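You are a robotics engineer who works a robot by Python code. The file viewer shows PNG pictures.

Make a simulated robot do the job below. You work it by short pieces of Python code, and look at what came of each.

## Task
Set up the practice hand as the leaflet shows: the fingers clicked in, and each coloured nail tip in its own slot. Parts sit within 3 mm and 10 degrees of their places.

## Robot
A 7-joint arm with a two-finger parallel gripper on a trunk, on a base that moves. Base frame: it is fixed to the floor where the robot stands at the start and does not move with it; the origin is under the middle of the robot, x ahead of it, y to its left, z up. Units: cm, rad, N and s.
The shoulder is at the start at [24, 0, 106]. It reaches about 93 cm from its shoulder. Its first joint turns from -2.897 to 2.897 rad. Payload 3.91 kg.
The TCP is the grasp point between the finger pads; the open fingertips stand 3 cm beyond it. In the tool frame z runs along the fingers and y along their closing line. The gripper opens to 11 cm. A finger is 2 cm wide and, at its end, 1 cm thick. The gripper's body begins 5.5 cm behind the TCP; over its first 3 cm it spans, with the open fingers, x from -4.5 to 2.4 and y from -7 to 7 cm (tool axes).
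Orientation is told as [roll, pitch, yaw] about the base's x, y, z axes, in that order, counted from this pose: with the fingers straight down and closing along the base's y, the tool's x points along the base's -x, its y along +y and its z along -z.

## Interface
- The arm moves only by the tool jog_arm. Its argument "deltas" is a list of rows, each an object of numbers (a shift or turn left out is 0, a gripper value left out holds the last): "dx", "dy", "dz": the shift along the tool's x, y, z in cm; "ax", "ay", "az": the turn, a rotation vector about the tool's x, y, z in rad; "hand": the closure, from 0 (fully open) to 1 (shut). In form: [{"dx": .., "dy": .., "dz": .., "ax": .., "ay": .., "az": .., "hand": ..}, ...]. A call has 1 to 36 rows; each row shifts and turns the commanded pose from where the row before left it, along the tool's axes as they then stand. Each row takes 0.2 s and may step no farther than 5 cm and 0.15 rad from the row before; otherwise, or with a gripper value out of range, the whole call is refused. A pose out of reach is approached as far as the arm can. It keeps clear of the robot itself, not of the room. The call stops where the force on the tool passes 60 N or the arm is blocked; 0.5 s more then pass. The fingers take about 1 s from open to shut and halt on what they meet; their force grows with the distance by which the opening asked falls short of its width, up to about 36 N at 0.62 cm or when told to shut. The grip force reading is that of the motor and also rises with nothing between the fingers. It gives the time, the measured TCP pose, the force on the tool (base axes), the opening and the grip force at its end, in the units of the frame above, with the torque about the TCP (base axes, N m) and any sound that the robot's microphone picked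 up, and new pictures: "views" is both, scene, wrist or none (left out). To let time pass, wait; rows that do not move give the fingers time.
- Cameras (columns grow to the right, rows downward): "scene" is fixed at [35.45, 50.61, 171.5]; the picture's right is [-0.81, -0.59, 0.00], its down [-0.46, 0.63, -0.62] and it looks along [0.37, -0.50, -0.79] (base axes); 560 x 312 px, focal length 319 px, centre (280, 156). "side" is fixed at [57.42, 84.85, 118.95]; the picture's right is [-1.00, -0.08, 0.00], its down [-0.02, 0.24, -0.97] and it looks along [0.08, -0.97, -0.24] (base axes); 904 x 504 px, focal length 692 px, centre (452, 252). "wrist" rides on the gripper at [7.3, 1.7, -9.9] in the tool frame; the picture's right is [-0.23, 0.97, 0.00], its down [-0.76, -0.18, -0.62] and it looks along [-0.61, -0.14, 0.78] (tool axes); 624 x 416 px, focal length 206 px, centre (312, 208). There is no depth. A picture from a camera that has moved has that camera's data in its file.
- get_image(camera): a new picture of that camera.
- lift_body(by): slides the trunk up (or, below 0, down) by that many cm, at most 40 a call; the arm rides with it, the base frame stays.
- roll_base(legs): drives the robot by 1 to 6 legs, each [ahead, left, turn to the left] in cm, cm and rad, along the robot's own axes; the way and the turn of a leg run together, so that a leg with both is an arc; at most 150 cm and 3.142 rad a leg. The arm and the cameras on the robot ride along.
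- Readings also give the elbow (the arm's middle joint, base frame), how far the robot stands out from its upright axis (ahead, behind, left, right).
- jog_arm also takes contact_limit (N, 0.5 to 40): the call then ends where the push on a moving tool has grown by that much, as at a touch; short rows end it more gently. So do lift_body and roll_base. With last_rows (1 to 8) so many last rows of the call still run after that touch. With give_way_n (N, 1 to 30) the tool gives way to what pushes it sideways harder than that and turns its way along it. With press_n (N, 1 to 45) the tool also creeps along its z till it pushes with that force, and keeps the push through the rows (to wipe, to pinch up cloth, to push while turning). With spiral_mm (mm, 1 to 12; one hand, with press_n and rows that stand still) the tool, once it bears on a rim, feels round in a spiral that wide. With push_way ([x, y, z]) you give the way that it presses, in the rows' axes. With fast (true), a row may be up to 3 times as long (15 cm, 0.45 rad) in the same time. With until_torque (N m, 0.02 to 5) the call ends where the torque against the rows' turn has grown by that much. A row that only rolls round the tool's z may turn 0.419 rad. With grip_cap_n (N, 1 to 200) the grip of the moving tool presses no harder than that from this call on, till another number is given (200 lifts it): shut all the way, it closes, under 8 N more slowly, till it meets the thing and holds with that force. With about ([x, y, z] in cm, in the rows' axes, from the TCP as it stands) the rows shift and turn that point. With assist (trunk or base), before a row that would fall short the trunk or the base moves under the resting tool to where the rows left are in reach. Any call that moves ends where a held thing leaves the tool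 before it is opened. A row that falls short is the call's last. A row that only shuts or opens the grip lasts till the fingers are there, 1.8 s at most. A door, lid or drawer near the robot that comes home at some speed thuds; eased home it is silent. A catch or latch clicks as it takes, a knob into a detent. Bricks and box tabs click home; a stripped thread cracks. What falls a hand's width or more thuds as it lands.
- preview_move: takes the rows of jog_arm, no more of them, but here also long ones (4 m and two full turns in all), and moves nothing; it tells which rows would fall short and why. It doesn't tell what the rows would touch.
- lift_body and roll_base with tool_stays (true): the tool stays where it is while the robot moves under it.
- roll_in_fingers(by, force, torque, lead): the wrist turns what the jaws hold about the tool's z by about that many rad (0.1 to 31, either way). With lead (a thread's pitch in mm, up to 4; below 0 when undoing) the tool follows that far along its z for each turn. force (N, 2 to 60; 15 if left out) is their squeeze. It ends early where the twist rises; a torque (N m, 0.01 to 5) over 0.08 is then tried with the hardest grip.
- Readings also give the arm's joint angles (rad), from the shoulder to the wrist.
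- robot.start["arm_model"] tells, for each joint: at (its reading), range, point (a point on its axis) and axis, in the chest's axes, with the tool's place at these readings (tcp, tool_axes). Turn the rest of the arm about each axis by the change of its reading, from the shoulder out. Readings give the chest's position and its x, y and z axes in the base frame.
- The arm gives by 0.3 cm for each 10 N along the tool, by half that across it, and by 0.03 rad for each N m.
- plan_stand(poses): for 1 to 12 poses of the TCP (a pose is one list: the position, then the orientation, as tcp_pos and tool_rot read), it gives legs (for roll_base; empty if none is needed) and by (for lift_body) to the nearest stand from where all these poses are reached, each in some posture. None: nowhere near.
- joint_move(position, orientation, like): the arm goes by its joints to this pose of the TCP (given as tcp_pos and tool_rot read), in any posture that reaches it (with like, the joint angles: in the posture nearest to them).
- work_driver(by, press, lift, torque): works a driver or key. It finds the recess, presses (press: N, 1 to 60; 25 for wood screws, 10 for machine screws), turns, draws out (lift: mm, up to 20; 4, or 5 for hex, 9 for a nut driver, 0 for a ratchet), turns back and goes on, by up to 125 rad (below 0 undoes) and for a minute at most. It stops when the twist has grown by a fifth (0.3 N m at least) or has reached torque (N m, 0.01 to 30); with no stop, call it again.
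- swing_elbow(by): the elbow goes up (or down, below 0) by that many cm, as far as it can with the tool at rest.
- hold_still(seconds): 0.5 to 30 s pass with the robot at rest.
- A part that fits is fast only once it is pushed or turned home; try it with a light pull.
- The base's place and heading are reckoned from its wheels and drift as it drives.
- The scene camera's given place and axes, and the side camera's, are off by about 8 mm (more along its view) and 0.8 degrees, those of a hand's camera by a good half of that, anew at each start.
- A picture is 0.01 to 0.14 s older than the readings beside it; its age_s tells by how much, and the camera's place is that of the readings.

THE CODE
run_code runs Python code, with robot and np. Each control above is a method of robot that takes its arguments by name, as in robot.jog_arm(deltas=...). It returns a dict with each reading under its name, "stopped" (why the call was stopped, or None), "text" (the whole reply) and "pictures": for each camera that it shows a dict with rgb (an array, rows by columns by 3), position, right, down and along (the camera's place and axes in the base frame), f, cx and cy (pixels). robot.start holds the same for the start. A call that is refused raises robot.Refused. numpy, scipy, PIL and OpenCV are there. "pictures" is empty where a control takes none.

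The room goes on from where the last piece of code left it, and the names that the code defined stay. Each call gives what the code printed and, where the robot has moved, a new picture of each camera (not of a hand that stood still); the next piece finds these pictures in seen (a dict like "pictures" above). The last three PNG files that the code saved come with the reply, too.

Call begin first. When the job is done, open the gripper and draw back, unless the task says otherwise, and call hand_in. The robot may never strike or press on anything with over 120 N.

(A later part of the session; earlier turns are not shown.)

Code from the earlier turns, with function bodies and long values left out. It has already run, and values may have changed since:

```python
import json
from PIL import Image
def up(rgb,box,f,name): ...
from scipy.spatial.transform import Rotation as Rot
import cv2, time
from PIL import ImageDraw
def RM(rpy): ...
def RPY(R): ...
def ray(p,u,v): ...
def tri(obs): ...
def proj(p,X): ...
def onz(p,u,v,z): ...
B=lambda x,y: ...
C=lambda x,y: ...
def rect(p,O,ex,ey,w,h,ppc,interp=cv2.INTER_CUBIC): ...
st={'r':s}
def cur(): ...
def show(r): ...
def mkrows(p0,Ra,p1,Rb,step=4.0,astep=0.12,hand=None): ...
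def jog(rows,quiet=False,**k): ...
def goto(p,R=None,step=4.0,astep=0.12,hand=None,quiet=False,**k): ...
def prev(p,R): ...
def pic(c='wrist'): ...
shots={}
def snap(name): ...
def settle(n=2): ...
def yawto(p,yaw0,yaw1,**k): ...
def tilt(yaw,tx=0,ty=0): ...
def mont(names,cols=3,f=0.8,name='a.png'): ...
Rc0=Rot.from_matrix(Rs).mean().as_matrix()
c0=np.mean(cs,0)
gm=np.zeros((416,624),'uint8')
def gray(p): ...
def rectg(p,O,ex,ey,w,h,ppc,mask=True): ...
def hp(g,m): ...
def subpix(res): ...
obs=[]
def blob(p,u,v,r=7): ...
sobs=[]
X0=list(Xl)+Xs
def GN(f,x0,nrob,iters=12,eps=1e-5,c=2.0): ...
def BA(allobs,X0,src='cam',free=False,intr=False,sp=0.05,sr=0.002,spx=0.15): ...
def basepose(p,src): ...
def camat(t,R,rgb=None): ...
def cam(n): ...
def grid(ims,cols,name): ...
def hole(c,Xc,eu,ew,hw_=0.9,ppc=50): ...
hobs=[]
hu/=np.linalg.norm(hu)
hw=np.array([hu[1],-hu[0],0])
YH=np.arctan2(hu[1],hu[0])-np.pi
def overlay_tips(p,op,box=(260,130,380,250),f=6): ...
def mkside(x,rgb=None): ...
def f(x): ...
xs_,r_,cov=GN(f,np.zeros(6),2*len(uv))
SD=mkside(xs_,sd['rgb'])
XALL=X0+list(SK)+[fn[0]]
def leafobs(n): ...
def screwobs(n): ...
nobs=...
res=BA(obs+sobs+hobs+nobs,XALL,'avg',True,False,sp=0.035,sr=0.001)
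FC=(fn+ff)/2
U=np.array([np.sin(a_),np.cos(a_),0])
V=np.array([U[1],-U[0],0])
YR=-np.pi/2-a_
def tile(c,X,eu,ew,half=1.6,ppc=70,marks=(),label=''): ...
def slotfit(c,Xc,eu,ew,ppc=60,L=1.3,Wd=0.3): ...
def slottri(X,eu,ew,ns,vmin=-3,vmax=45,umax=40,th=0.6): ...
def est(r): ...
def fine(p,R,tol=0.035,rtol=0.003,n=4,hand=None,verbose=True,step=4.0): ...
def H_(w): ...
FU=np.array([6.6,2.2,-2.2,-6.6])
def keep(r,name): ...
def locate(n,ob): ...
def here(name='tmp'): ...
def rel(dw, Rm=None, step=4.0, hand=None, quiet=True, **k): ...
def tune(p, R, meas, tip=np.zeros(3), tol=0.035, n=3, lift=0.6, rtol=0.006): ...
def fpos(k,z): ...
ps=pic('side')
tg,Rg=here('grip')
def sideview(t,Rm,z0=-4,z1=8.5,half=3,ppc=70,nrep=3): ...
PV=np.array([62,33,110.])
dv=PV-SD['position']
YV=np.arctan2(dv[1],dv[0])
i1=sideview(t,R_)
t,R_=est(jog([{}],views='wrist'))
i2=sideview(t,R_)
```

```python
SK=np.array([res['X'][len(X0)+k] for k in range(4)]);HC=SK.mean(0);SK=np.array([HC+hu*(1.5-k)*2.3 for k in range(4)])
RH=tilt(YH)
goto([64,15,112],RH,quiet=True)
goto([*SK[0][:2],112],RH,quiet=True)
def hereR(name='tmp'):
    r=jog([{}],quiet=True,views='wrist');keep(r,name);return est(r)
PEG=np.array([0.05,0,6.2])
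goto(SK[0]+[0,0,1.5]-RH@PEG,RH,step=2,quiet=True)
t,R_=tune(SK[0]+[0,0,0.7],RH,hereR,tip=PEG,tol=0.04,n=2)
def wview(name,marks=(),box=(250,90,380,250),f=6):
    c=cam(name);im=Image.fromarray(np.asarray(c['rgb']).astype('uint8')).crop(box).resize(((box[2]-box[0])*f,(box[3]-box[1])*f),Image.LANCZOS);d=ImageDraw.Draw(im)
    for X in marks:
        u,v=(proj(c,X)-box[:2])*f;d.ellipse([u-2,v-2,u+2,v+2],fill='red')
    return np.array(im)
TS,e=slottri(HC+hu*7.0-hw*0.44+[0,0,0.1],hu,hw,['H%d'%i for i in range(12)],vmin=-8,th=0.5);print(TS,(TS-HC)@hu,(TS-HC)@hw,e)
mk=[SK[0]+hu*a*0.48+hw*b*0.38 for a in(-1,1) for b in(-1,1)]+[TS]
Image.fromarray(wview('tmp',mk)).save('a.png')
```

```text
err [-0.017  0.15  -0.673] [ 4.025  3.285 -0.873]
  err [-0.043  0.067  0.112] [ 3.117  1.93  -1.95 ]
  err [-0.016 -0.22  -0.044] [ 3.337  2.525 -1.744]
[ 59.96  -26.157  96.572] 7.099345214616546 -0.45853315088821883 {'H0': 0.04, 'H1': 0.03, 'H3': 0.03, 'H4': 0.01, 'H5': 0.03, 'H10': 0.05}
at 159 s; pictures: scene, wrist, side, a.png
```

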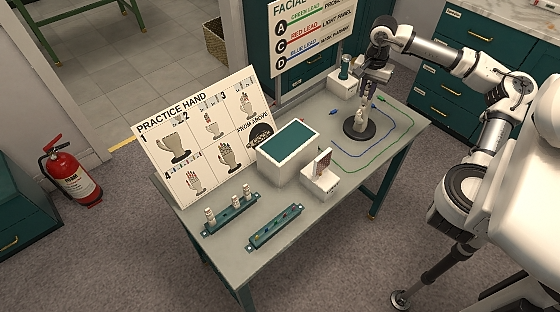

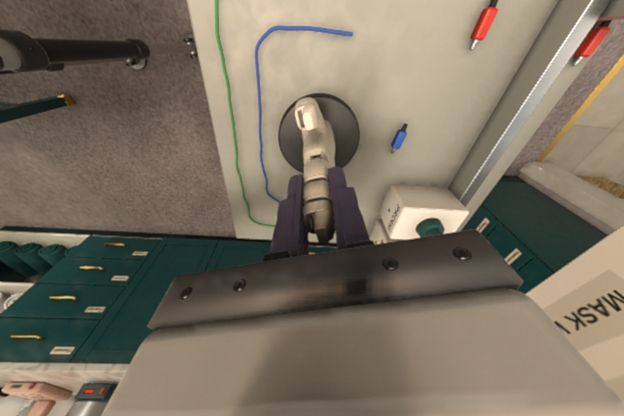

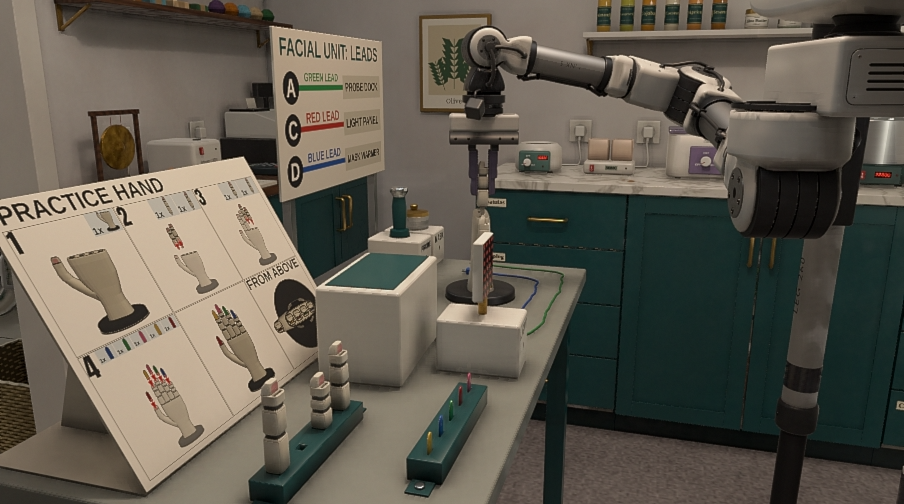

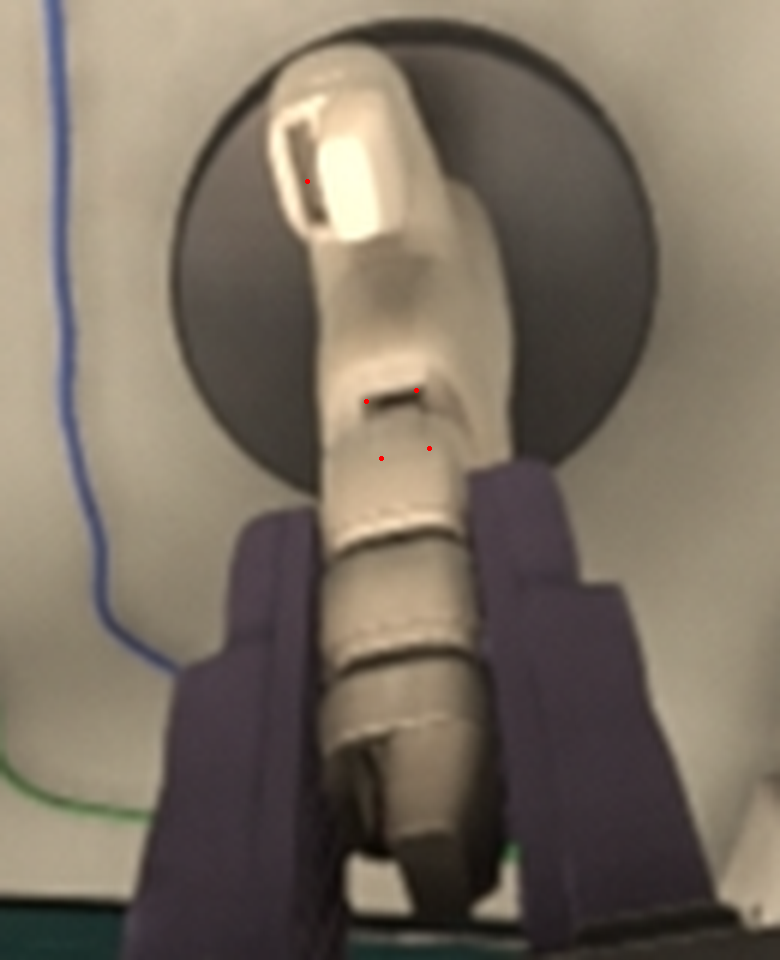

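```python
keep(st['r'],'I0')
gbody=np.zeros((416,624),'uint8');cv2.fillPoly(gbody,[np.array([[90,416],[145,325],[168,265],[240,258],[418,230],[475,224],[526,290],[624,390],[624,416]])],255)
def gmask(n):
    op=shots[n]['opening']
    if op>10: return gm
    m=gbody.copy();o=op/2
    P=[[x,sg*(o+w),z] for sg in(-1,1) for x in(-1.3,1.3) for z,w in((3.3,1.2),(0.3,1.7),(-5.5,2.2))]
    if op<2.5: P+=[[x,y,6.5 if op>1 else 5] for x in(-1,1) for y in(-1,1)]
    cv2.fillConvexPoly(m,cv2.convexHull(proj(camat(np.zeros(3),np.eye(3)),np.array(P)).astype('int32')),255);return m
_G={}
def gimg(n):
    k=(n,id(shots[n]))
    if k not in _G:
        if len(_G)>80:_G.clear()
        _G[k]=(np.log(gray(shots[n]).astype('float32')+15),255-gmask(n),shots[n])
    return _G[k][:2]
def warp(nref,cref,uv,z,n,c,h):
    # patch of shot n, seen on the pixel grid of the reference round uv, through the level plane z
    xs,ys=np.meshgrid(np.arange(-h,h+1)+uv[0],np.arange(-h,h+1)+uv[1])
    d=cref['along']+cref['right']*((xs-312)/206.3)[...,None]+cref['down']*((ys-208)/206.3)[...,None]
    X=cref['position']+d*((z-cref['position'][2])/d[...,2])[...,None]
    if ((X[h,h]-c['position'])@c['along'])<1: return None
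    q=proj(c,X).astype('float32')-0.5;g,m=gimg(n)
    if not cv2.remap(m,q[...,0],q[...,1],cv2.INTER_NEAREST).all(): return None
    return cv2.remap(g,q[...,0],q[...,1],cv2.INTER_CUBIC)
def match(ft,n,c,S=4,h=7,th=0.88):
    nref,uv,z=ft['ref'],ft['uv'],ft['z'];cref=cam(nref)
    T=warp(nref,cref,uv,z,nref,cref,h);I=warp(nref,cref,uv,z,n,c,h+S)
    if T is None or I is None: return None
    q=subpix(cv2.matchTemplate(I,T,cv2.TM_CCOEFF_NORMED))
    if q is None or q[2]<th: return None
    return proj(c,onz(cref,uv[0]+q[0]-S,uv[1]+q[1]-S,z)),q[2]
def ncc(a,b): a=a-a.mean();b=b-b.mean();return float((a*b).sum()/np.sqrt((a*a).sum()*(b*b).sum()+1e-12))
def build(nref,others,zs,nf=70,nfloor=25):
    cref=cam(nref);g,m=gimg(nref);m=cv2.erode(m,np.ones((21,21),'uint8'));m[:12]=0;m[:,:12]=0;m[:,-12:]=0;m[260:]=0
    cs={n:cam(n) for n in others};out=[]
    cands=cv2.goodFeaturesToTrack(cv2.GaussianBlur(g,(0,0),0.8),nf,0.004,10,mask=m,blockSize=7).reshape(-1,2)+0.5
    cands=[(uv,zs) for uv in cands]+[(np.array([x+.5,y+.5]),[0.0]) for x in range(20,620,28) for y in range(20,220,28) if m[y,x]]
    for uv,zz in cands:
        if ray(cref,*uv)[1][2]>-0.45: continue
        T=warp(nref,cref,uv,0,nref,cref,7)
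        if T is None: continue
        best=(0,None)
        for z in zz:
            v=[ncc(T,I) for I in(warp(nref,cref,uv,z,n,cs[n],7) for n in others) if I is not None]
            v=sorted(v)[::-1][:3]
            if len(v)>=2 and np.mean(v)>best[0]: best=(np.mean(v),z)
        if best[0]<(0.9 if len(zz)>1 else 0.4): continue
        ft=dict(ref=nref,uv=uv,z=best[1]);ob=[(nref,*uv)]
        for n in others:
            q=match(ft,n,cs[n],th=0.9 if best[1]>0 else 0.75)
            if q: ob.append((n,*q[0]))
        if len(ob)>=3: ft['ob']=ob;ft['X']=onz(cref,*uv,best[1]);out.append(ft)
    return out
t0=time.time()
zs=[0.0]+list(np.arange(81.8,99,0.35))
FT=build('H2',['H0','H1','H3','H6','H4','I0'],zs)+build('H1',['H0','H2','H3','H6','H4','I0'],zs)
print(len(FT),time.time()-t0,np.round(sorted(f['z'] for f in FT),1))
im=np.hstack([shots['H2']['rgb'],shots['H1']['rgb']]).astype('uint8').copy()
for f_ in FT: cv2.circle(im,(int(f_['uv'][0])+(624 if f_['ref']=='H1' else 0),int(f_['uv'][1])),3,(255,0,0) if f_['z']>0 else (0,255,0),1)
Image.fromarray(im).save('a.png')
```

```text
169 14.964465618133545 [ 0.   0.   0.   0.   0.   0.   0.   0.   0.   0.   0.   0.   0.   0.   0.   0.   0.   0.   0.   0.   0.   0.   0.   0.   0.   0.   0.   0.   0.
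  0.   0.   0.   0.   0.   0.   0.   0.   0.   0.   0.   0.   0.   0.   0.   0.   0.   0.   0.   0.   0.   0.   0.   0.   0.   0.   0.   0.   0.
  0.   0.   0.   0.   0.   0.   0.   0.   0.   0.   0.   0.   0.   0.   0.   0.   0.   0.   0.   0.   0.   0.   0.   0.   0.   0.   0.   0.   0.
  0.   0.   0.   0.   0.   0.   0.   0.   0.   0.   0.   0.   0.   0.   0.   0.   0.   0.   0.   0.   0.   0.   0.   0.   0.   0.   0.   0.   0.
  0.   0.   0.   0.   0.   0.   0.   0.   0.   0.   0.   0.   0.   0.   0.   0.   0.   0.   0.   0.   0.   0.  82.1 82.5 82.5 82.5 82.5 82.5 82.5
 82.5 82.5 82.8 82.8 82.8 82.8 82.8 83.2 83.2 83.2 85.6 86.  86.  90.9 96.8 96.8 96.8 96.8 96.8 96.8 96.8 96.8 96.8 97.5]
at 159 s; pictures: a.png
```

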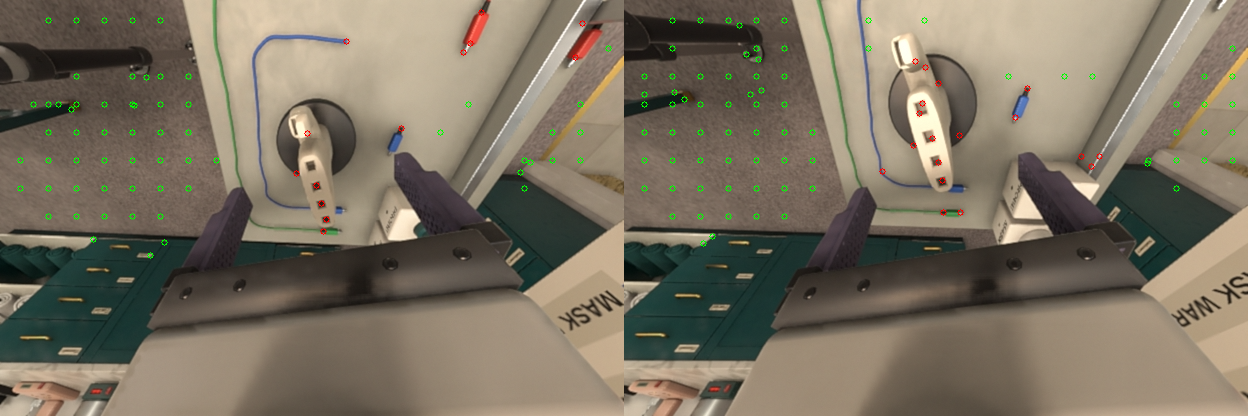

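```python
def addft(nref,uv,z,others):
    ft=dict(ref=nref,uv=np.array(uv,float),z=z);ob=[(nref,*uv)]
    for n in others:
        if n==nref: continue
        q=match(ft,n,cam(n),th=0.88)
        if q: ob.append((n,*q[0]))
    ft['ob']=ob;ft['X']=onz(cam(nref),*uv,z);return ft
def ontable(f_):
    X=onz(cam(f_['ref']),*f_['uv'],82.3);return 46.5<X@V+0<200 and False
oth=['H0','H1','H2','H3','H6','H4','I0']
good=[]
for f_ in FT:
    x,y=f_['uv']
    if f_['z']==0 and ((215<x<520 and f_['ref']=='H2') or (228<x<520 and f_['ref']=='H1')): continue
    if 84<f_['z']<96 or f_['z']>97: continue
    good.append(f_)
for ref,uv,z in[('H2',(268.5,38.5),82.45),('H2',(256.5,54.5),82.45),('H2',(395.5,141.5),83.0),('H2',(477.5,26.5),83.0),('H2',(392.5,148.5),82.9),('H1',(396.5,105.5),83.0),('H1',(391.5,116.5),82.9),('H2',(267.5,201.5),82.45),('H2',(573.5,62.5),84.0)]:
    ft=addft(ref,uv,z,oth)
    if len(ft['ob'])>=3: good.append(ft)
good=[f_ for f_ in good if f_['z']>0]+[f_ for f_ in good if f_['z']==0][::2]
j0=len(XALL);XALL2=XALL+[f_['X'] for f_ in good];gobs=[]
for i,f_ in enumerate(good): f_['j']=j0+i;gobs+=[(o[0],j0+i,o[1],o[2]) for o in f_['ob']]
t0=time.time()
res=BA(obs+sobs+hobs+nobs+gobs,XALL2,'avg',True,False,sp=0.04,sr=0.001);print(time.time()-t0)
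CAL=dict(c=c0+res['dc'],R=Rc0@Rot.from_rotvec(res['dr']).as_matrix());DP=dict(res['dp']);XW=dict(res['X'])
er={}
for o,e in zip(res['ob'],res['e']): er.setdefault(o[1],[]).append(np.linalg.norm(e))
MAP=[f_ for f_ in good if np.mean(er[f_['j']])<0.2]
print(len(good),len(MAP),[(f_['ref'],f_['uv'].astype(int).tolist(),XW[f_['j']].round(1).tolist()) for f_ in MAP if f_['z']>0])
print(np.array([XW[len(X0)+k] for k in range(4)])-SK);print('I0',DP['I0'])
def mapobs(n,hand=False):
    c=cam(n);out=[]
    for f_ in MAP:
        if f_['z']>90 and not hand: continue
        q=match(f_,n,c,S=3,th=0.88 if f_['z']>0 else 0.7)
        if q: out.append((n,f_['j'],*q[0]))
    return out
def hereH(name='tmp'):
    r=jog([{}],quiet=True,views='wrist');keep(r,name);ob=mapobs(name);t,R=locate(name,ob)
    c=cam(name);e=np.array([proj(c,XW[o[1]])-o[2:] for o in ob]);print('   n',len(ob),sum(XW[o[1]][2]>50 for o in ob),'res',np.median(np.abs(e)).round(2),'dp',DP[name][:3]);return t,R
t,R_=hereH();print(SK[0]-(t+R_@PEG))
```

```text
avg True False med 0.075 rms 0.247 dc [ 0.778 -0.363 -0.42 ] [0.014 0.013 0.035] dr [-2.937  6.463  6.378] [0.414 0.608 0.653] k [ 0. -0.  0. -0.] dp rms [0.037 0.032 0.031] [0.393 0.505 0.528]
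4.818523406982422
98 66 [('H2', [326, 219], [61.4, -36.7, 96.8]), ('H2', [321, 203], [61.2, -34.2, 96.9]), ('H2', [401, 128], [74.2, -32.9, 82.5]), ('H2', [323, 231], [59.9, -53.0, 82.5]), ('H2', [575, 57], [94.3, -27.2, 83.1]), ('H2', [470, 43], [81.2, -23.8, 82.7]), ('H2', [346, 41], [66.5, -21.4, 82.3]), ('H1', [318, 180], [61.5, -36.5, 96.8]), ('H1', [314, 162], [61.4, -34.5, 96.8]), ('H1', [308, 138], [61.2, -32.2, 96.8]), ('H1', [403, 88], [74.2, -32.9, 82.4]), ('H1', [295, 113], [60.5, -30.1, 96.7]), ('H1', [319, 212], [59.9, -52.7, 82.4]), ('H1', [391, 117], [72.9, -36.4, 82.5]), ('H1', [298, 103], [60.9, -29.4, 96.9]), ('H1', [336, 212], [63.3, -53.1, 82.7]), ('H1', [258, 171], [50.7, -41.9, 82.1]), ('H2', [256, 54], [55.2, -20.9, 81.9]), ('H1', [391, 116], [72.9, -36.3, 82.4]), ('H2', [573, 62], [94.3, -27.8, 83.1])]
[[ 0.002  0.01  -0.03 ]
 [ 0.001  0.011 -0.008]
 [ 0.003 -0.01  -0.015]
 [ 0.001 -0.006  0.009]]
I0 [-0.024 -0.029  0.037 -0.     0.     0.001]
   n 54 9 res 0.05 dp [-0.022 -0.019  0.05 ]
[ 0.004 -0.208 -0.799]
at 159 s; pictures: scene, wrist, side
```

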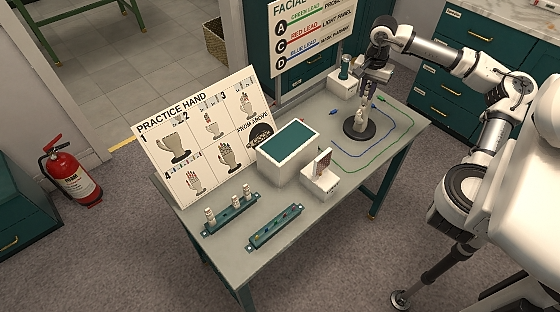

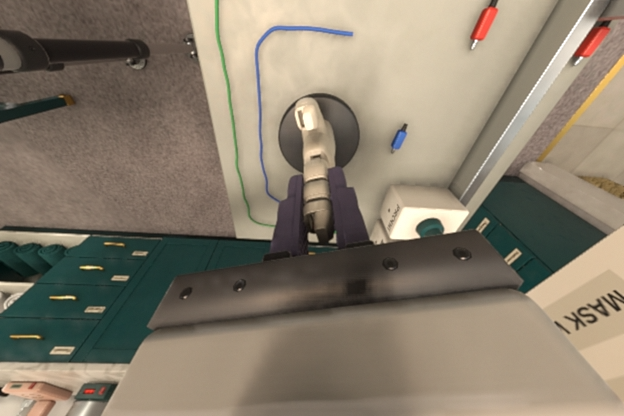

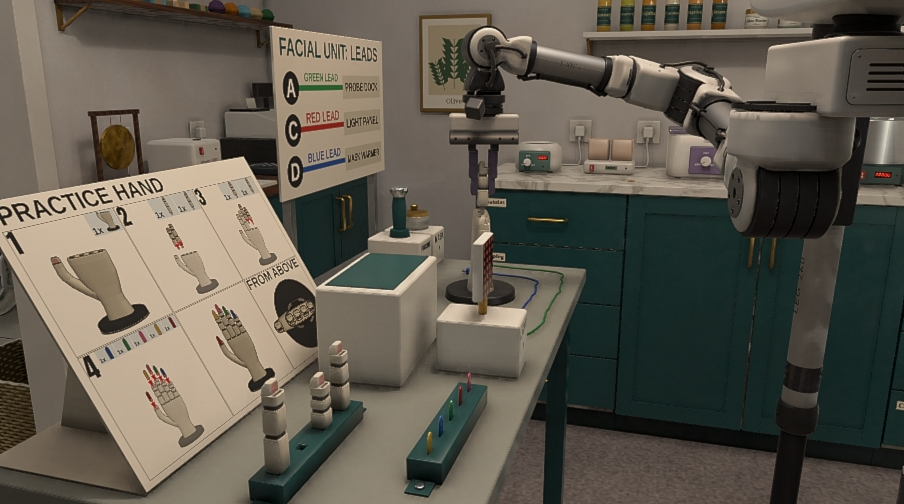

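```python
def updown(d,Rm,lift=0.6,ndown=1):
    rows=mkrows(np.zeros(3),Rm,np.array(d)+[0,0,lift],Rm)+[{}]+mkrows(np.zeros(3),Rm,np.array([0,0,-lift]),Rm,step=lift/ndown+1e-6)+[{}]
    return jog(rows,quiet=True)
for d,nd in(([0,-0.15,0],1),([0,0,0],1),([0,0,0],1),([0,0,0],3),([0,0,0],3)):
    r=updown(d,R_,ndown=nd);t,R_=hereH();print(SK[0]-(t+R_@PEG),r['joint angles'],r['chest position'])
```

```text
n 52 9 res 0.06 dp [-0.067  0.073  0.059]
[-0.001 -0.017 -0.667] [1.62, 1.836, -1.309, 1.789, -1.253, 1.758, -1.429] [13.97, -0.03, 106.04]
   n 53 9 res 0.05 dp [ 0.007 -0.004 -0.015]
[ 0.039 -0.043 -0.827] [1.62, 1.838, -1.306, 1.789, -1.251, 1.761, -1.429] [13.97, -0.03, 106.04]
   n 52 9 res 0.07 dp [0.072 0.008 0.026]
[-0.023 -0.067 -0.695] [1.623, 1.843, -1.316, 1.791, -1.248, 1.749, -1.431] [14.1, 0.08, 106.01]
   n 52 9 res 0.06 dp [0.075 0.009 0.016]
[-0.041 -0.083 -0.705] [1.621, 1.843, -1.316, 1.791, -1.248, 1.751, -1.431] [14.09, 0.08, 106.01]
   n 52 9 res 0.06 dp [ 0.066 -0.001  0.037]
[-0.061 -0.02  -0.715] [1.621, 1.843, -1.316, 1.789, -1.248, 1.751, -1.431] [14.1, 0.08, 106.01]
at 166 s; pictures: scene, wrist, side
```

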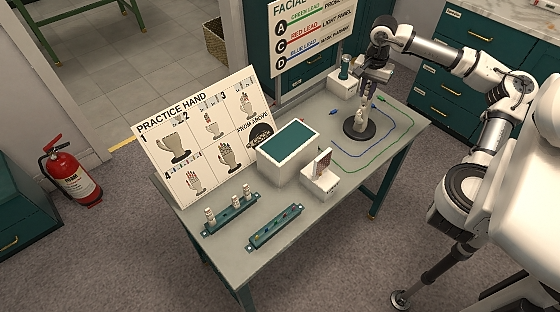

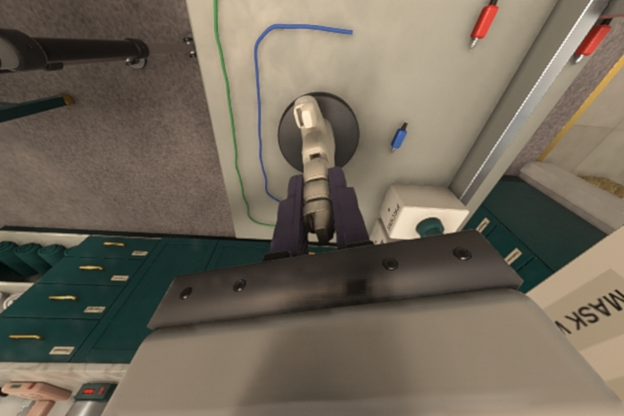

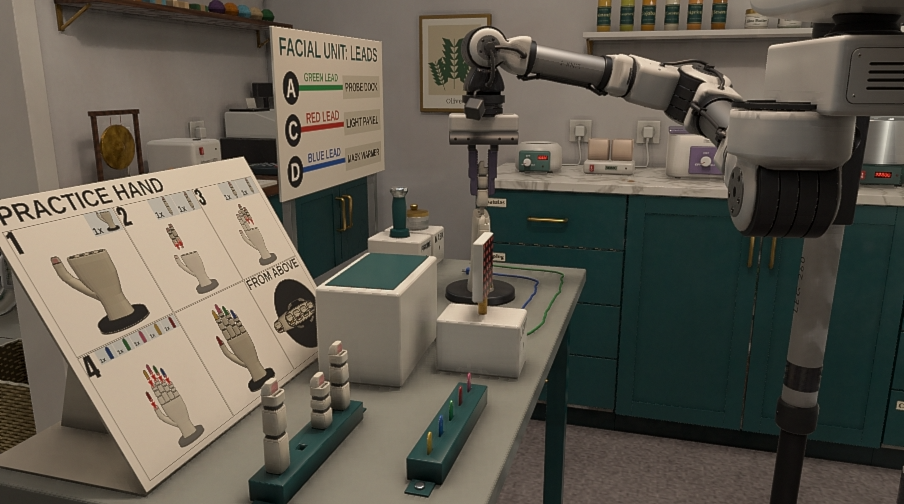

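```python
rel([-0.02,-0.04,-0.4],R_)
r=rel([0,0,-1.0],R_,step=0.1,contact_limit=4,quiet=False)
t,R_=hereH();print(SK[0]-(t+R_@PEG));show(st['r'])
```

```text
t 168.7 pos [60.71, -29.65, 102.37] rot [0.002, -0.003, -1.477] F [-0.5, -0.2, -0.5] T [-0.02, 0.02, 0.01] open 1.71 ff 35.8  
   n 48 8 res 0.05 dp [ 0.017 -0.044  0.008]
[0.031 0.015 0.625]
t 169.0 pos [60.71, -29.66, 102.38] rot [0.002, -0.003, -1.477] F [0.6, -0.4, 0.0] T [-0.02, -0.03, 0.01] open 1.71 ff 35.0
at 169 s; pictures: scene, wrist, side
```

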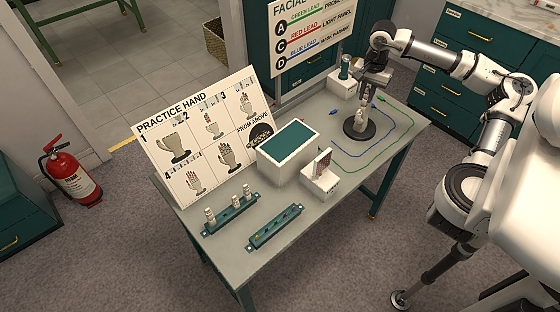

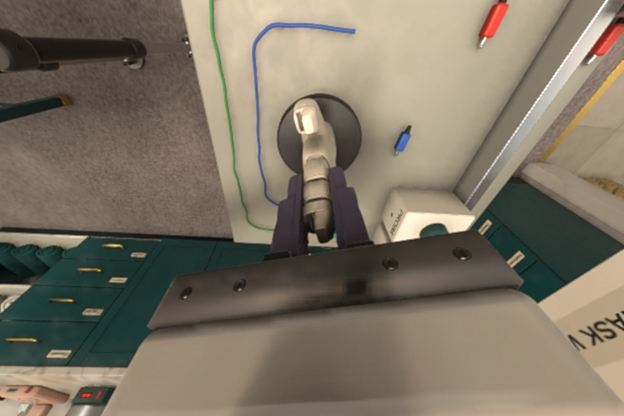

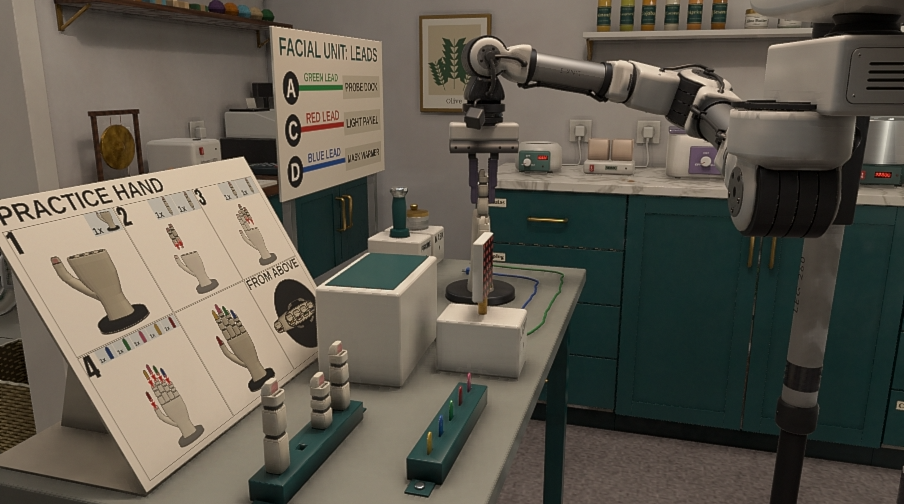

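```python
def extra(r):
    std=('t:','tcp_pos','tool_rot','wrist_force','torque','opening','finger_force','joint','elbow','trunk','robot x','stands','chest')
    return [l for l in r['text'].split('\n') if not l.startswith(std)]
for i in range(9):
    r=jog([{'dz':0.15},{},{}],quiet=True);print(r['tcp_pos'],r['wrist_force'],extra(r))
    if r['wrist_force'][2]>16 or 'click' in r['text']: break
```

```text
[60.74, -29.71, 102.21] [-0.8, 0.5, -0.9] ['mean force: [0.55, 0.42, -0.56]']
[60.63, -29.64, 102.02] [0.7, 0.8, -0.9] ['mean force: [-0.09, 0.35, -0.05]']
[60.66, -29.63, 101.99] [3.1, 1.7, 1.9] ['mean force: [2.72, 1.21, 2.39]', 'heard: snap']
[60.66, -29.62, 101.99] [1.5, -0.1, 3.9] ['mean force: [0.98, 0.33, 4.8]']
[60.66, -29.62, 101.99] [3.5, 0.9, 9.0] ['mean force: [2.92, 0.81, 9.28]']
[60.66, -29.62, 101.99] [0.8, 0.7, 11.3] ['mean force: [1.64, -0.75, 10.98]']
[60.66, -29.62, 101.99] [1.1, -0.8, 16.3] ['mean force: [1.87, -0.72, 15.13]']
at 174 s; pictures: scene, wrist, side
```

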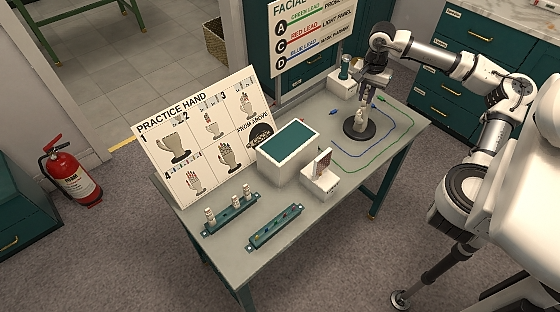

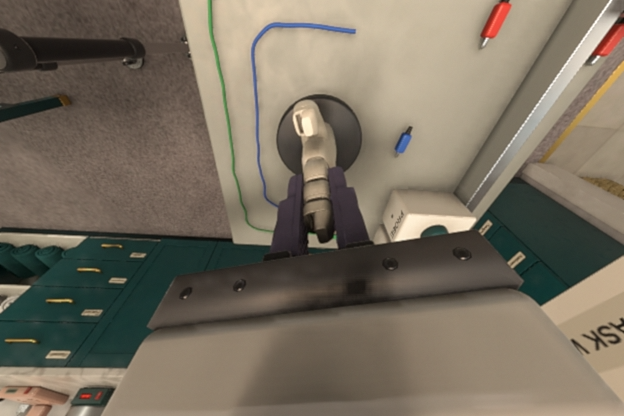

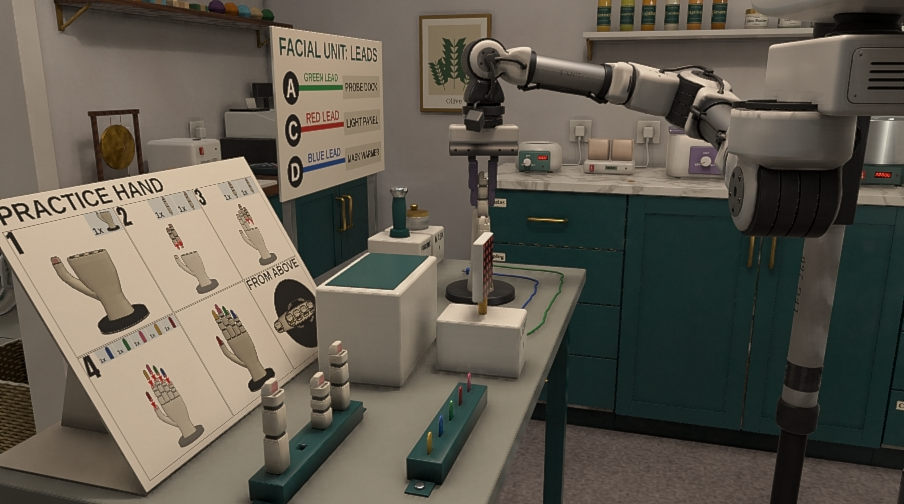

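```python
for d in(-0.4,-0.15,-0.1,-0.1):
    r=jog([{'dz':d},{},{},{}],quiet=True);print(r['tcp_pos'],r['wrist_force'],extra(r))
```

```text
[60.66, -29.62, 101.99] [0.9, 0.7, 7.1] ['mean force: [0.41, -0.31, 6.32]']
[60.66, -29.62, 101.99] [-0.4, 0.2, 2.8] ['mean force: [0.59, -0.04, 2.29]']
[60.66, -29.62, 101.99] [0.4, 0.2, 0.6] ['mean force: [0.28, 0.22, -0.32]']
[60.67, -29.62, 101.99] [0.4, 0.4, -2.0] ['mean force: [-0.37, 0.32, -2.64]']
at 178 s; pictures: scene, wrist, side
```

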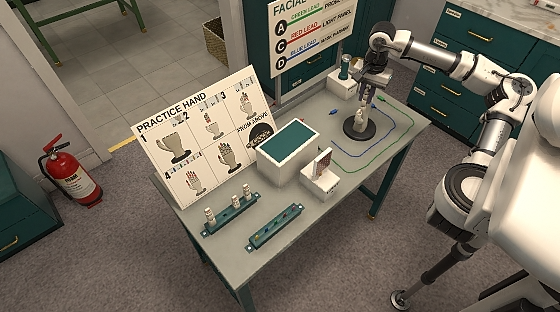

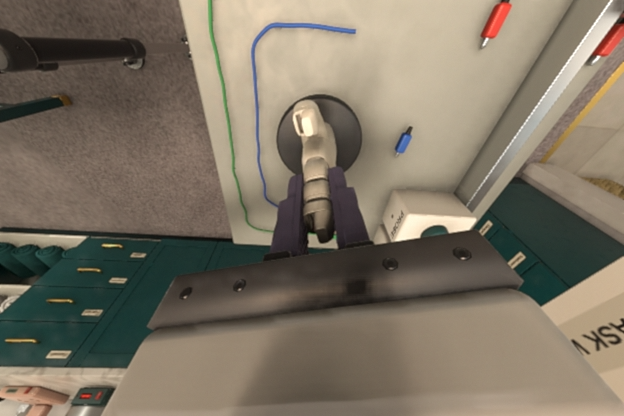

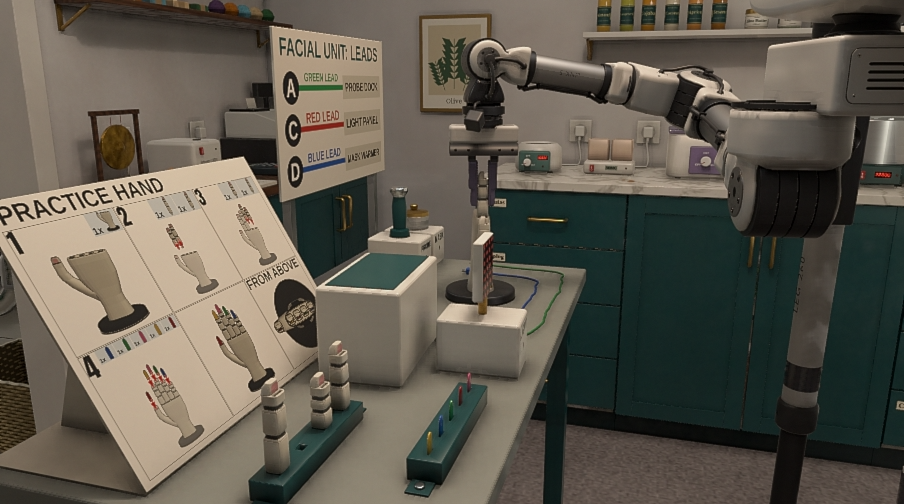

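```python
jog([{'dz':0.1},{}],quiet=True);t,R_=hereH();print(t)
r=jog([{'hand':H_(4.2)},{},{}]);print(extra(r))
r=rel([0,0,8],R_,step=2,quiet=False)
goto([57,-31,110],tilt(-0.2,0,-0.15),quiet=True,hand=0.0);goto([53,-32,104],tilt(0.0,0,-0.45),quiet=True);r=settle();print(r['joint angles']);snap('V0')
def front(c,z0=94,z1=109,off=-0.9,half=8.5,ppc=50):
    Oo=HC+hw*off+hu*half;Oo[2]=z1
    im=rect(c,Oo,-hu,np.array([0,0,-1.]),half+6,z1-z0,ppc).copy()
    for z in range(int(z0),int(z1)): y=int((z1-z)*ppc);cv2.line(im,(0,y),(20,y),(255,0,0));cv2.putText(im,str(z),(22,y+4),0,0.4,(255,0,0))
    return im
Image.fromarray(front(cam('V0'))).save('a.png')
```

```text
n 47 7 res 0.04 dp [-0.006 -0.065  0.017]
[ 60.732 -29.741 101.996]
t 179.5 pos [60.65, -29.63, 101.99] rot [0.002, -0.004, -1.476] F [0.1, -0.2, 0.1] T [0.02, -0.02, 0.01] open 4.18 ff 0.1  
['mean force: [0.69, 0.34, -0.11]']
t 180.9 pos [60.58, -29.82, 109.94] rot [0.002, -0.002, -1.476] F [-0.1, -0.1, 0.6] T [0.0, -0.02, -0.01] open 4.18 ff 0.1  
[2.004, 1.532, -1.072, 2.128, -1.398, 1.567, -2.99]
at 185 s; pictures: scene, wrist, side, a.png
```

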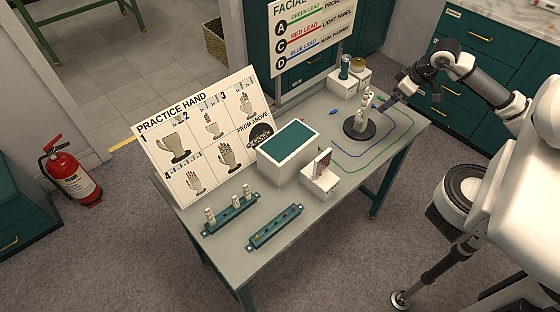

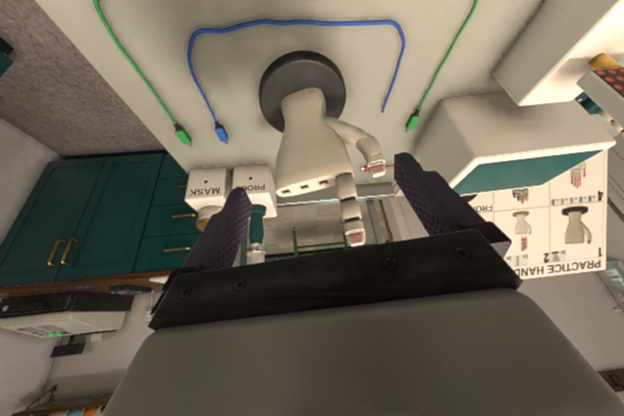

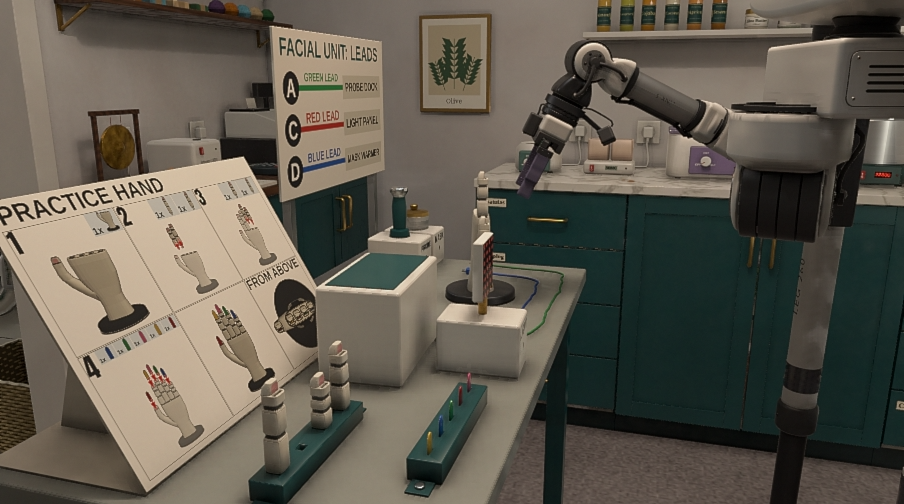

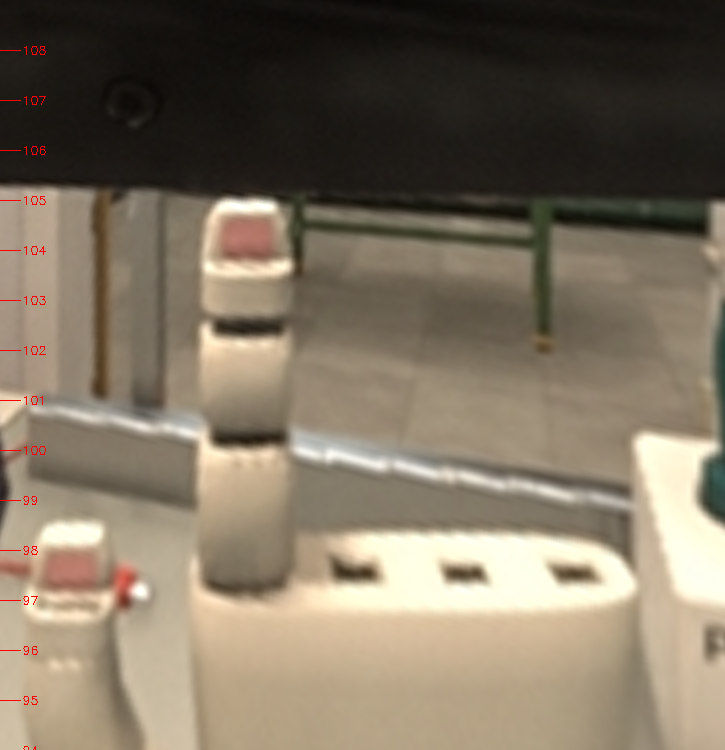

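```python
def must(r):
    if r['stopped']: show(r);raise Exception('stopped: %s'%r['stopped'])
    return r
def tune2(p,R,meas,tip=np.zeros(3),tol=0.045,n=4,lift=0.5,rtol=0.007,ztol=0.12):
    p=np.array(p,float);g=1.0
    for i in range(n+1):
        t,Rm=meas();e=p-(t+Rm@tip);er=Rot.from_matrix(R@Rm.T).as_rotvec();print('  err',e,(er*1000).round(1))
        if (np.abs(e[:2]).max()<tol and abs(e[2])<ztol and np.abs(er).max()<rtol) or i==n: break
        Rn=Rot.from_rotvec(er*0.7).as_matrix()@Rm if np.abs(er).max()>=rtol else Rm
        e=e*np.where(np.abs(e)>0.15,0.9,0.6)
        tn_=t+Rm@tip+e-Rn@tip
        must(jog(mkrows(t,Rm,tn_+[0,0,lift],Rn)+[{}]+mkrows(tn_+[0,0,lift],Rn,tn_,Rn,step=lift/2+1e-6)+[{}],quiet=True))
    return t,Rm
RR=tilt(YR)
def pickfinger(k,zg):
    must(goto(fpos(k,110),RR,quiet=True,hand=H_(4.2)));must(goto(fpos(k,98),RR,quiet=True))
    t,Rm=tune2(fpos(k,97.5),RR,here,tol=0.08,ztol=0.6,n=2)
    must(rel(fpos(k,zg)-t,Rm,step=1.0,contact_limit=4))
    t,Rm=tune2(fpos(k,zg),RR,here)
    jog([{'hand':H_(2.5)}],quiet=True);jog([{'hand':1.0},{},{}],grip_cap_n=10,quiet=True);r=jog([{'hand':1.0}]+[{}]*3,grip_cap_n=200)
    tg,Rg=here('grip');off=Rg.T@(fpos(k,84.15-1.1)-tg);print('peg in tool',off)
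    must(rel([0,0,2.0],Rg,step=0.25,contact_limit=12,quiet=False));must(rel([0,0,3],Rg,step=1,contact_limit=8));must(rel([0,0,8],Rg))
    return off
def inspect2(**k):
    must(goto(PV,tilt(YV),quiet=True));t,Rm=est(jog([{}],quiet=True,views='wrist'));i1=sideview(t,Rm,**k)
    must(goto(PV,tilt(YV+np.pi/2),quiet=True));t,Rm=est(jog([{}],quiet=True,views='wrist'));i2=sideview(t,Rm,**k)
    grid([i1,i2],2,'a.png')
must(goto([55,-31,113],tilt(-0.3),quiet=True));must(goto([62,-10,114],tilt(-1.5),quiet=True))
off=pickfinger(0,89.15);inspect2()
```

```text
err [-0.053 -0.025 -0.558] [-7.5  1.1 -0.9]
  err [-0.033 -0.019 -0.086] [ 4.  -0.5 -0.9]
  err [-0.062  0.051  0.056] [ 4.9 -1.6 -1.3]
  err [-0.061  0.023  0.007] [ 5.2  0.  -0.4]
  err [ 0.029 -0.091 -0.019] [ 6.  -0.5 -0.5]
  err [ 0.006 -0.06  -0.008] [ 6.  -0.6 -0.5]
  err [0.014 0.107 0.019] [ 4.4 -1.  -1. ]
t 208.0 pos [77.91, 28.8, 89.12] rot [-0.001, -0.005, -1.791] F [0.8, 0.8, -0.4] T [0.02, 0.04, 0.0] open 1.73 ff 34.6  
peg in tool [ 0.139 -0.01   6.081]
t 210.3 pos [77.92, 28.73, 91.25] rot [-0.001, -0.005, -1.791] F [-0.1, 0.0, -0.1] T [-0.03, -0.03, -0.03] open 1.73 ff 34.4
at 218 s; pictures: scene, wrist, side, a.png
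```

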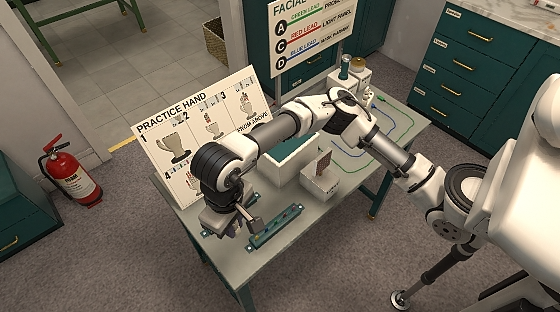

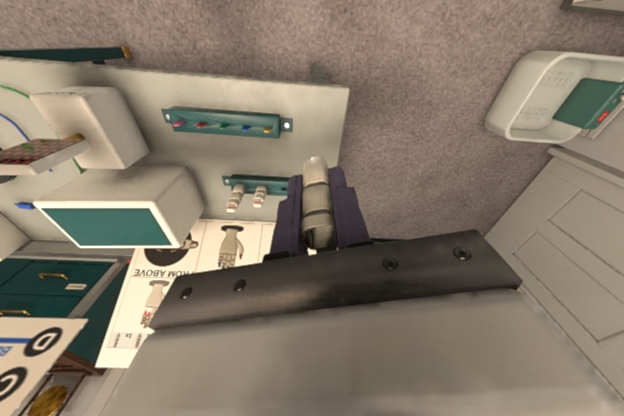

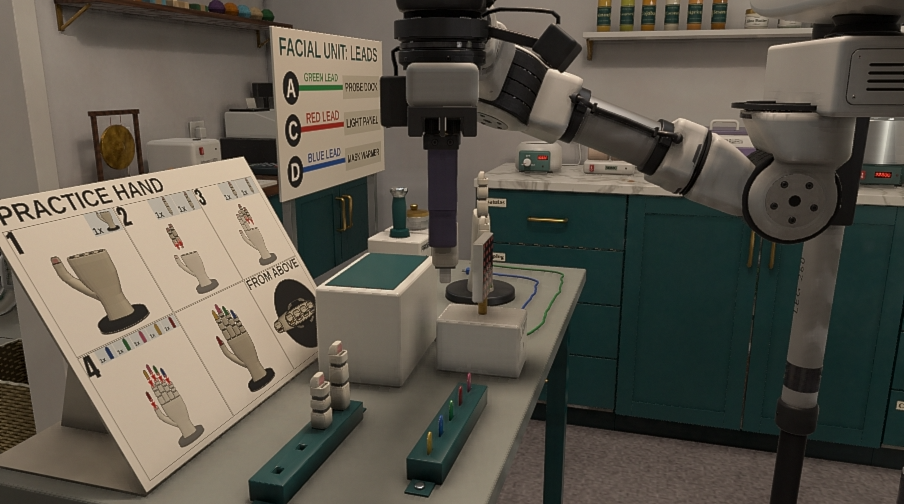

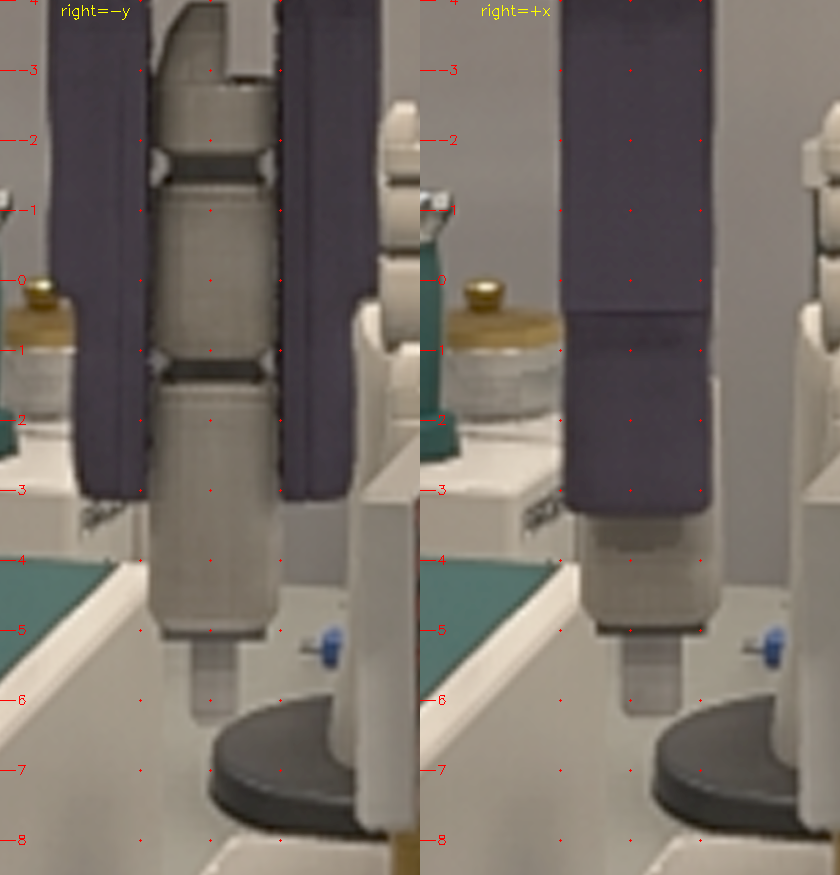

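```python
def tohand(X,tip,z=115):
    must(goto([64,12,z],RH,quiet=True));p=X-RH@tip;p[2]=z;must(goto(p,RH,quiet=True))
def seatfinger(k,tip):
    tohand(SK[k],tip)
    p=SK[k]-RH@tip;p[2]=113.5
    t,Rm=tune2(p,RH,hereH,tol=0.08,ztol=2,n=2)
    must(rel(SK[k]+[0,0,0.6]-(t+Rm@tip),Rm,step=0.7,contact_limit=3))
    t,Rm=tune2(SK[k]+[0,0,0.5],RH,hereH,tip=tip)
    e=SK[k]-(t+Rm@tip)
    r=rel([e[0]*.4,e[1]*.4,e[2]-0.6],Rm,step=0.1,contact_limit=4,quiet=False)
    t,Rm=hereH();e=SK[k]-(t+Rm@tip);print('depth',e)
    return r,e
def click(n=10,fmax=12):
    snapd=False
    for i in range(n):
        r=jog([{'dz':0.15},{},{}],quiet=True);print(r['tcp_pos'],extra(r));snapd|='snap' in r['text'] or 'click' in r['text']
        if r['wrist_force'][2]>fmax: break
    return snapd
def meanF(r): 
    l=[x for x in r['text'].split('\n') if x.startswith('mean force')];return np.array(json.loads(l[0].split(':')[1]))
def pulltest(target=-2.5):
    r=jog([{},{},{}],quiet=True)
    for i in range(8):
        fz=meanF(r)[2]
        if fz<target+0.6:break
        r=jog([{'dz':-float(np.clip((fz-target)*0.03,0.1,0.35))},{},{},{}],quiet=True);print(r['tcp_pos'],extra(r))
        if i>=4: break
    jog([{'dz':0.1},{}],quiet=True);return meanF(r)[2]
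PEG=np.array([0.18,0,6.13])
r,e=seatfinger(1,PEG)
if not r['stopped'] and e[2]>0.45: print(click())
```

```text
n 49 9 res 0.1 dp [0.023 0.012 0.011]
  err [-0.124  0.198 -1.454] [ 0.3  0.9 -4.4]
   n 50 10 res 0.07 dp [0.052 0.091 0.022]
  err [-0.057  0.021 -0.159] [-0.4  1.1 -4.6]
   n 49 8 res 0.06 dp [0.004 0.044 0.024]
  err [-0.103 -0.089 -0.119] [-0.1  1.9 -4.4]
   n 49 8 res 0.16 dp [-0.036 -0.047  0.061]
  err [ 0.049 -0.062 -0.088] [-0.5  2.  -4.3]
   n 49 8 res 0.09 dp [ 0.028 -0.016  0.042]
  err [0.06  0.05  0.003] [-0.5  1.9 -4.3]
   n 49 8 res 0.1 dp [-0.053 -0.047 -0.004]
  err [-0.033  0.001 -0.046] [-0.3  2.  -4.1]
t 237.3 pos [60.97, -32.21, 102.35] rot [0.004, -0.001, -1.476] F [0.6, 0.0, -0.8] T [-0.04, 0.01, 0.01] open 1.73 ff 34.9  
   n 48 8 res 0.04 dp [ 0.022  0.053 -0.027]
depth [-0.027 -0.028  0.663]
[61.02, -32.17, 102.28] ['mean force: [0.0, 0.07, -0.35]']
[61.03, -32.13, 102.03] ['mean force: [-0.01, -0.26, -0.23]']
[61.01, -32.13, 101.99] ['mean force: [-0.22, 0.37, 1.85]', 'heard: snap']
[61.01, -32.13, 101.99] ['mean force: [0.76, 0.06, 4.82]']
[61.0, -32.13, 101.98] ['mean force: [0.49, -0.35, 8.78]']
[61.0, -32.12, 101.98] ['mean force: [0.73, -0.5, 12.46]']
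True
at 242 s; pictures: scene, wrist, side
```

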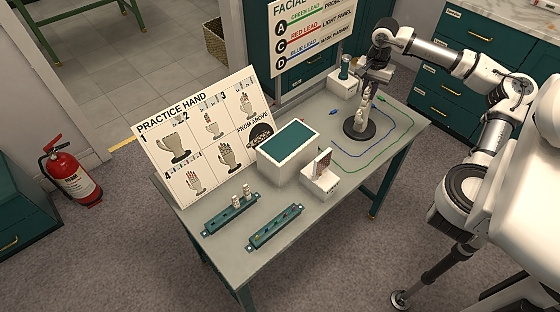

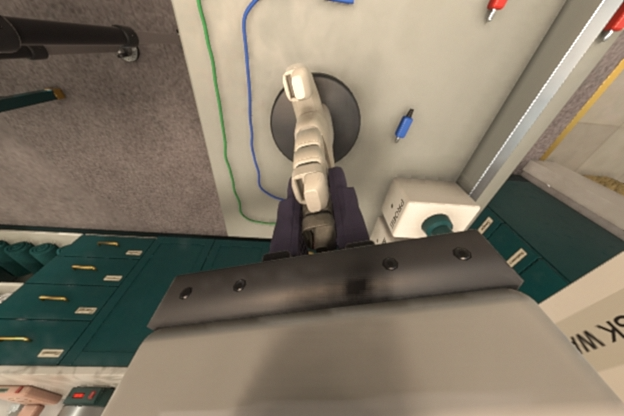

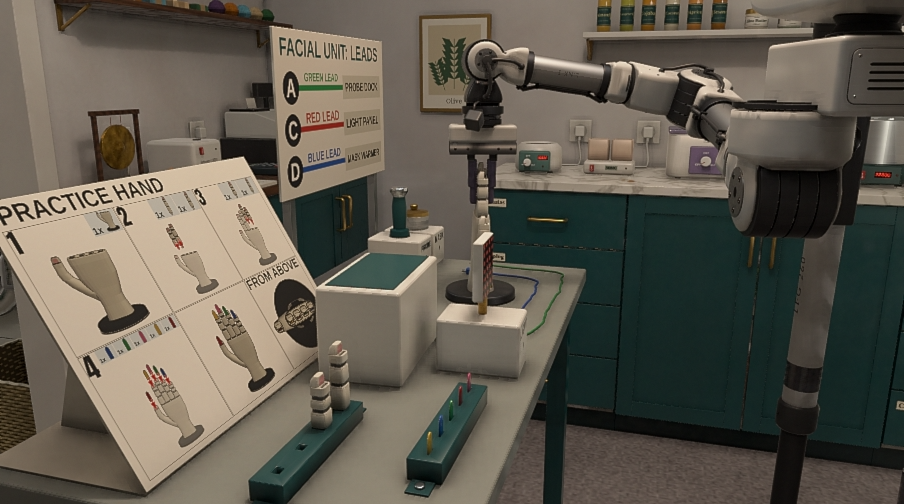

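```python
print(pulltest());t,R_=hereH();print(t+R_@PEG-SK[1])
jog([{'hand':H_(4.2)},{},{}]);must(rel([0,0,12],R_,step=2,quiet=False))
must(goto([64,8,114],RR,quiet=True))
off=pickfinger(3,89.15);inspect2()
```

```text
[61.01, -32.13, 101.98] ['mean force: [0.19, -0.18, 4.49]']
[61.01, -32.13, 101.98] ['mean force: [0.09, 0.27, -0.29]']
[61.01, -32.13, 101.98] ['mean force: [-0.61, 0.34, -3.16]']
-3.16
   n 46 6 res 0.04 dp [-0.018  0.01  -0.021]
[ 0.027  0.031 -1.013]
t 247.2 pos [61.01, -32.13, 101.98] rot [0.001, -0.001, -1.473] F [-0.4, 0.0, 0.2] T [0.02, 0.02, 0.0] open 4.23 ff 0.1  
t 249.0 pos [60.95, -32.17, 113.85] rot [0.002, -0.001, -1.473] F [-0.5, 0.0, -0.3] T [0.05, 0.03, -0.02] open 4.23 ff 0.1  
  err [-0.109  0.011 -0.507] [-1.3  7.6 -2.4]
  err [-0.025  0.091 -0.047] [-1.2  7.6 -2.3]
  err [-0.033  0.033 -0.029] [ 4.4  0.7 -2.2]
  err [ 0.134 -0.121 -0.04 ] [ 4.2 -0.8 -2.4]
  err [ 0.066 -0.028 -0.02 ] [ 4.2 -0.3 -2.1]
  err [ 0.007  0.051 -0.023] [ 4.3 -0.1 -1.9]
  err [ 0.05  -0.013  0.052] [ 4.5  0.1 -2.1]
  err [-0.079  0.029 -0.028] [ 4.7  0.6 -1.8]
t 270.5 pos [75.1, 16.03, 89.12] rot [0.001, -0.004, -1.79] F [-0.4, 0.2, 0.1] T [0.0, 0.0, -0.03] open 1.7 ff 36.3  
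peg in tool [ 0.039 -0.093  6.128]
t 272.8 pos [75.06, 16.1, 91.2] rot [0.001, -0.004, -1.79] F [0.7, -0.4, -0.1] T [0.01, -0.01, -0.02] open 1.7 ff 35.8
at 281 s; pictures: scene, wrist, side, a.png
```

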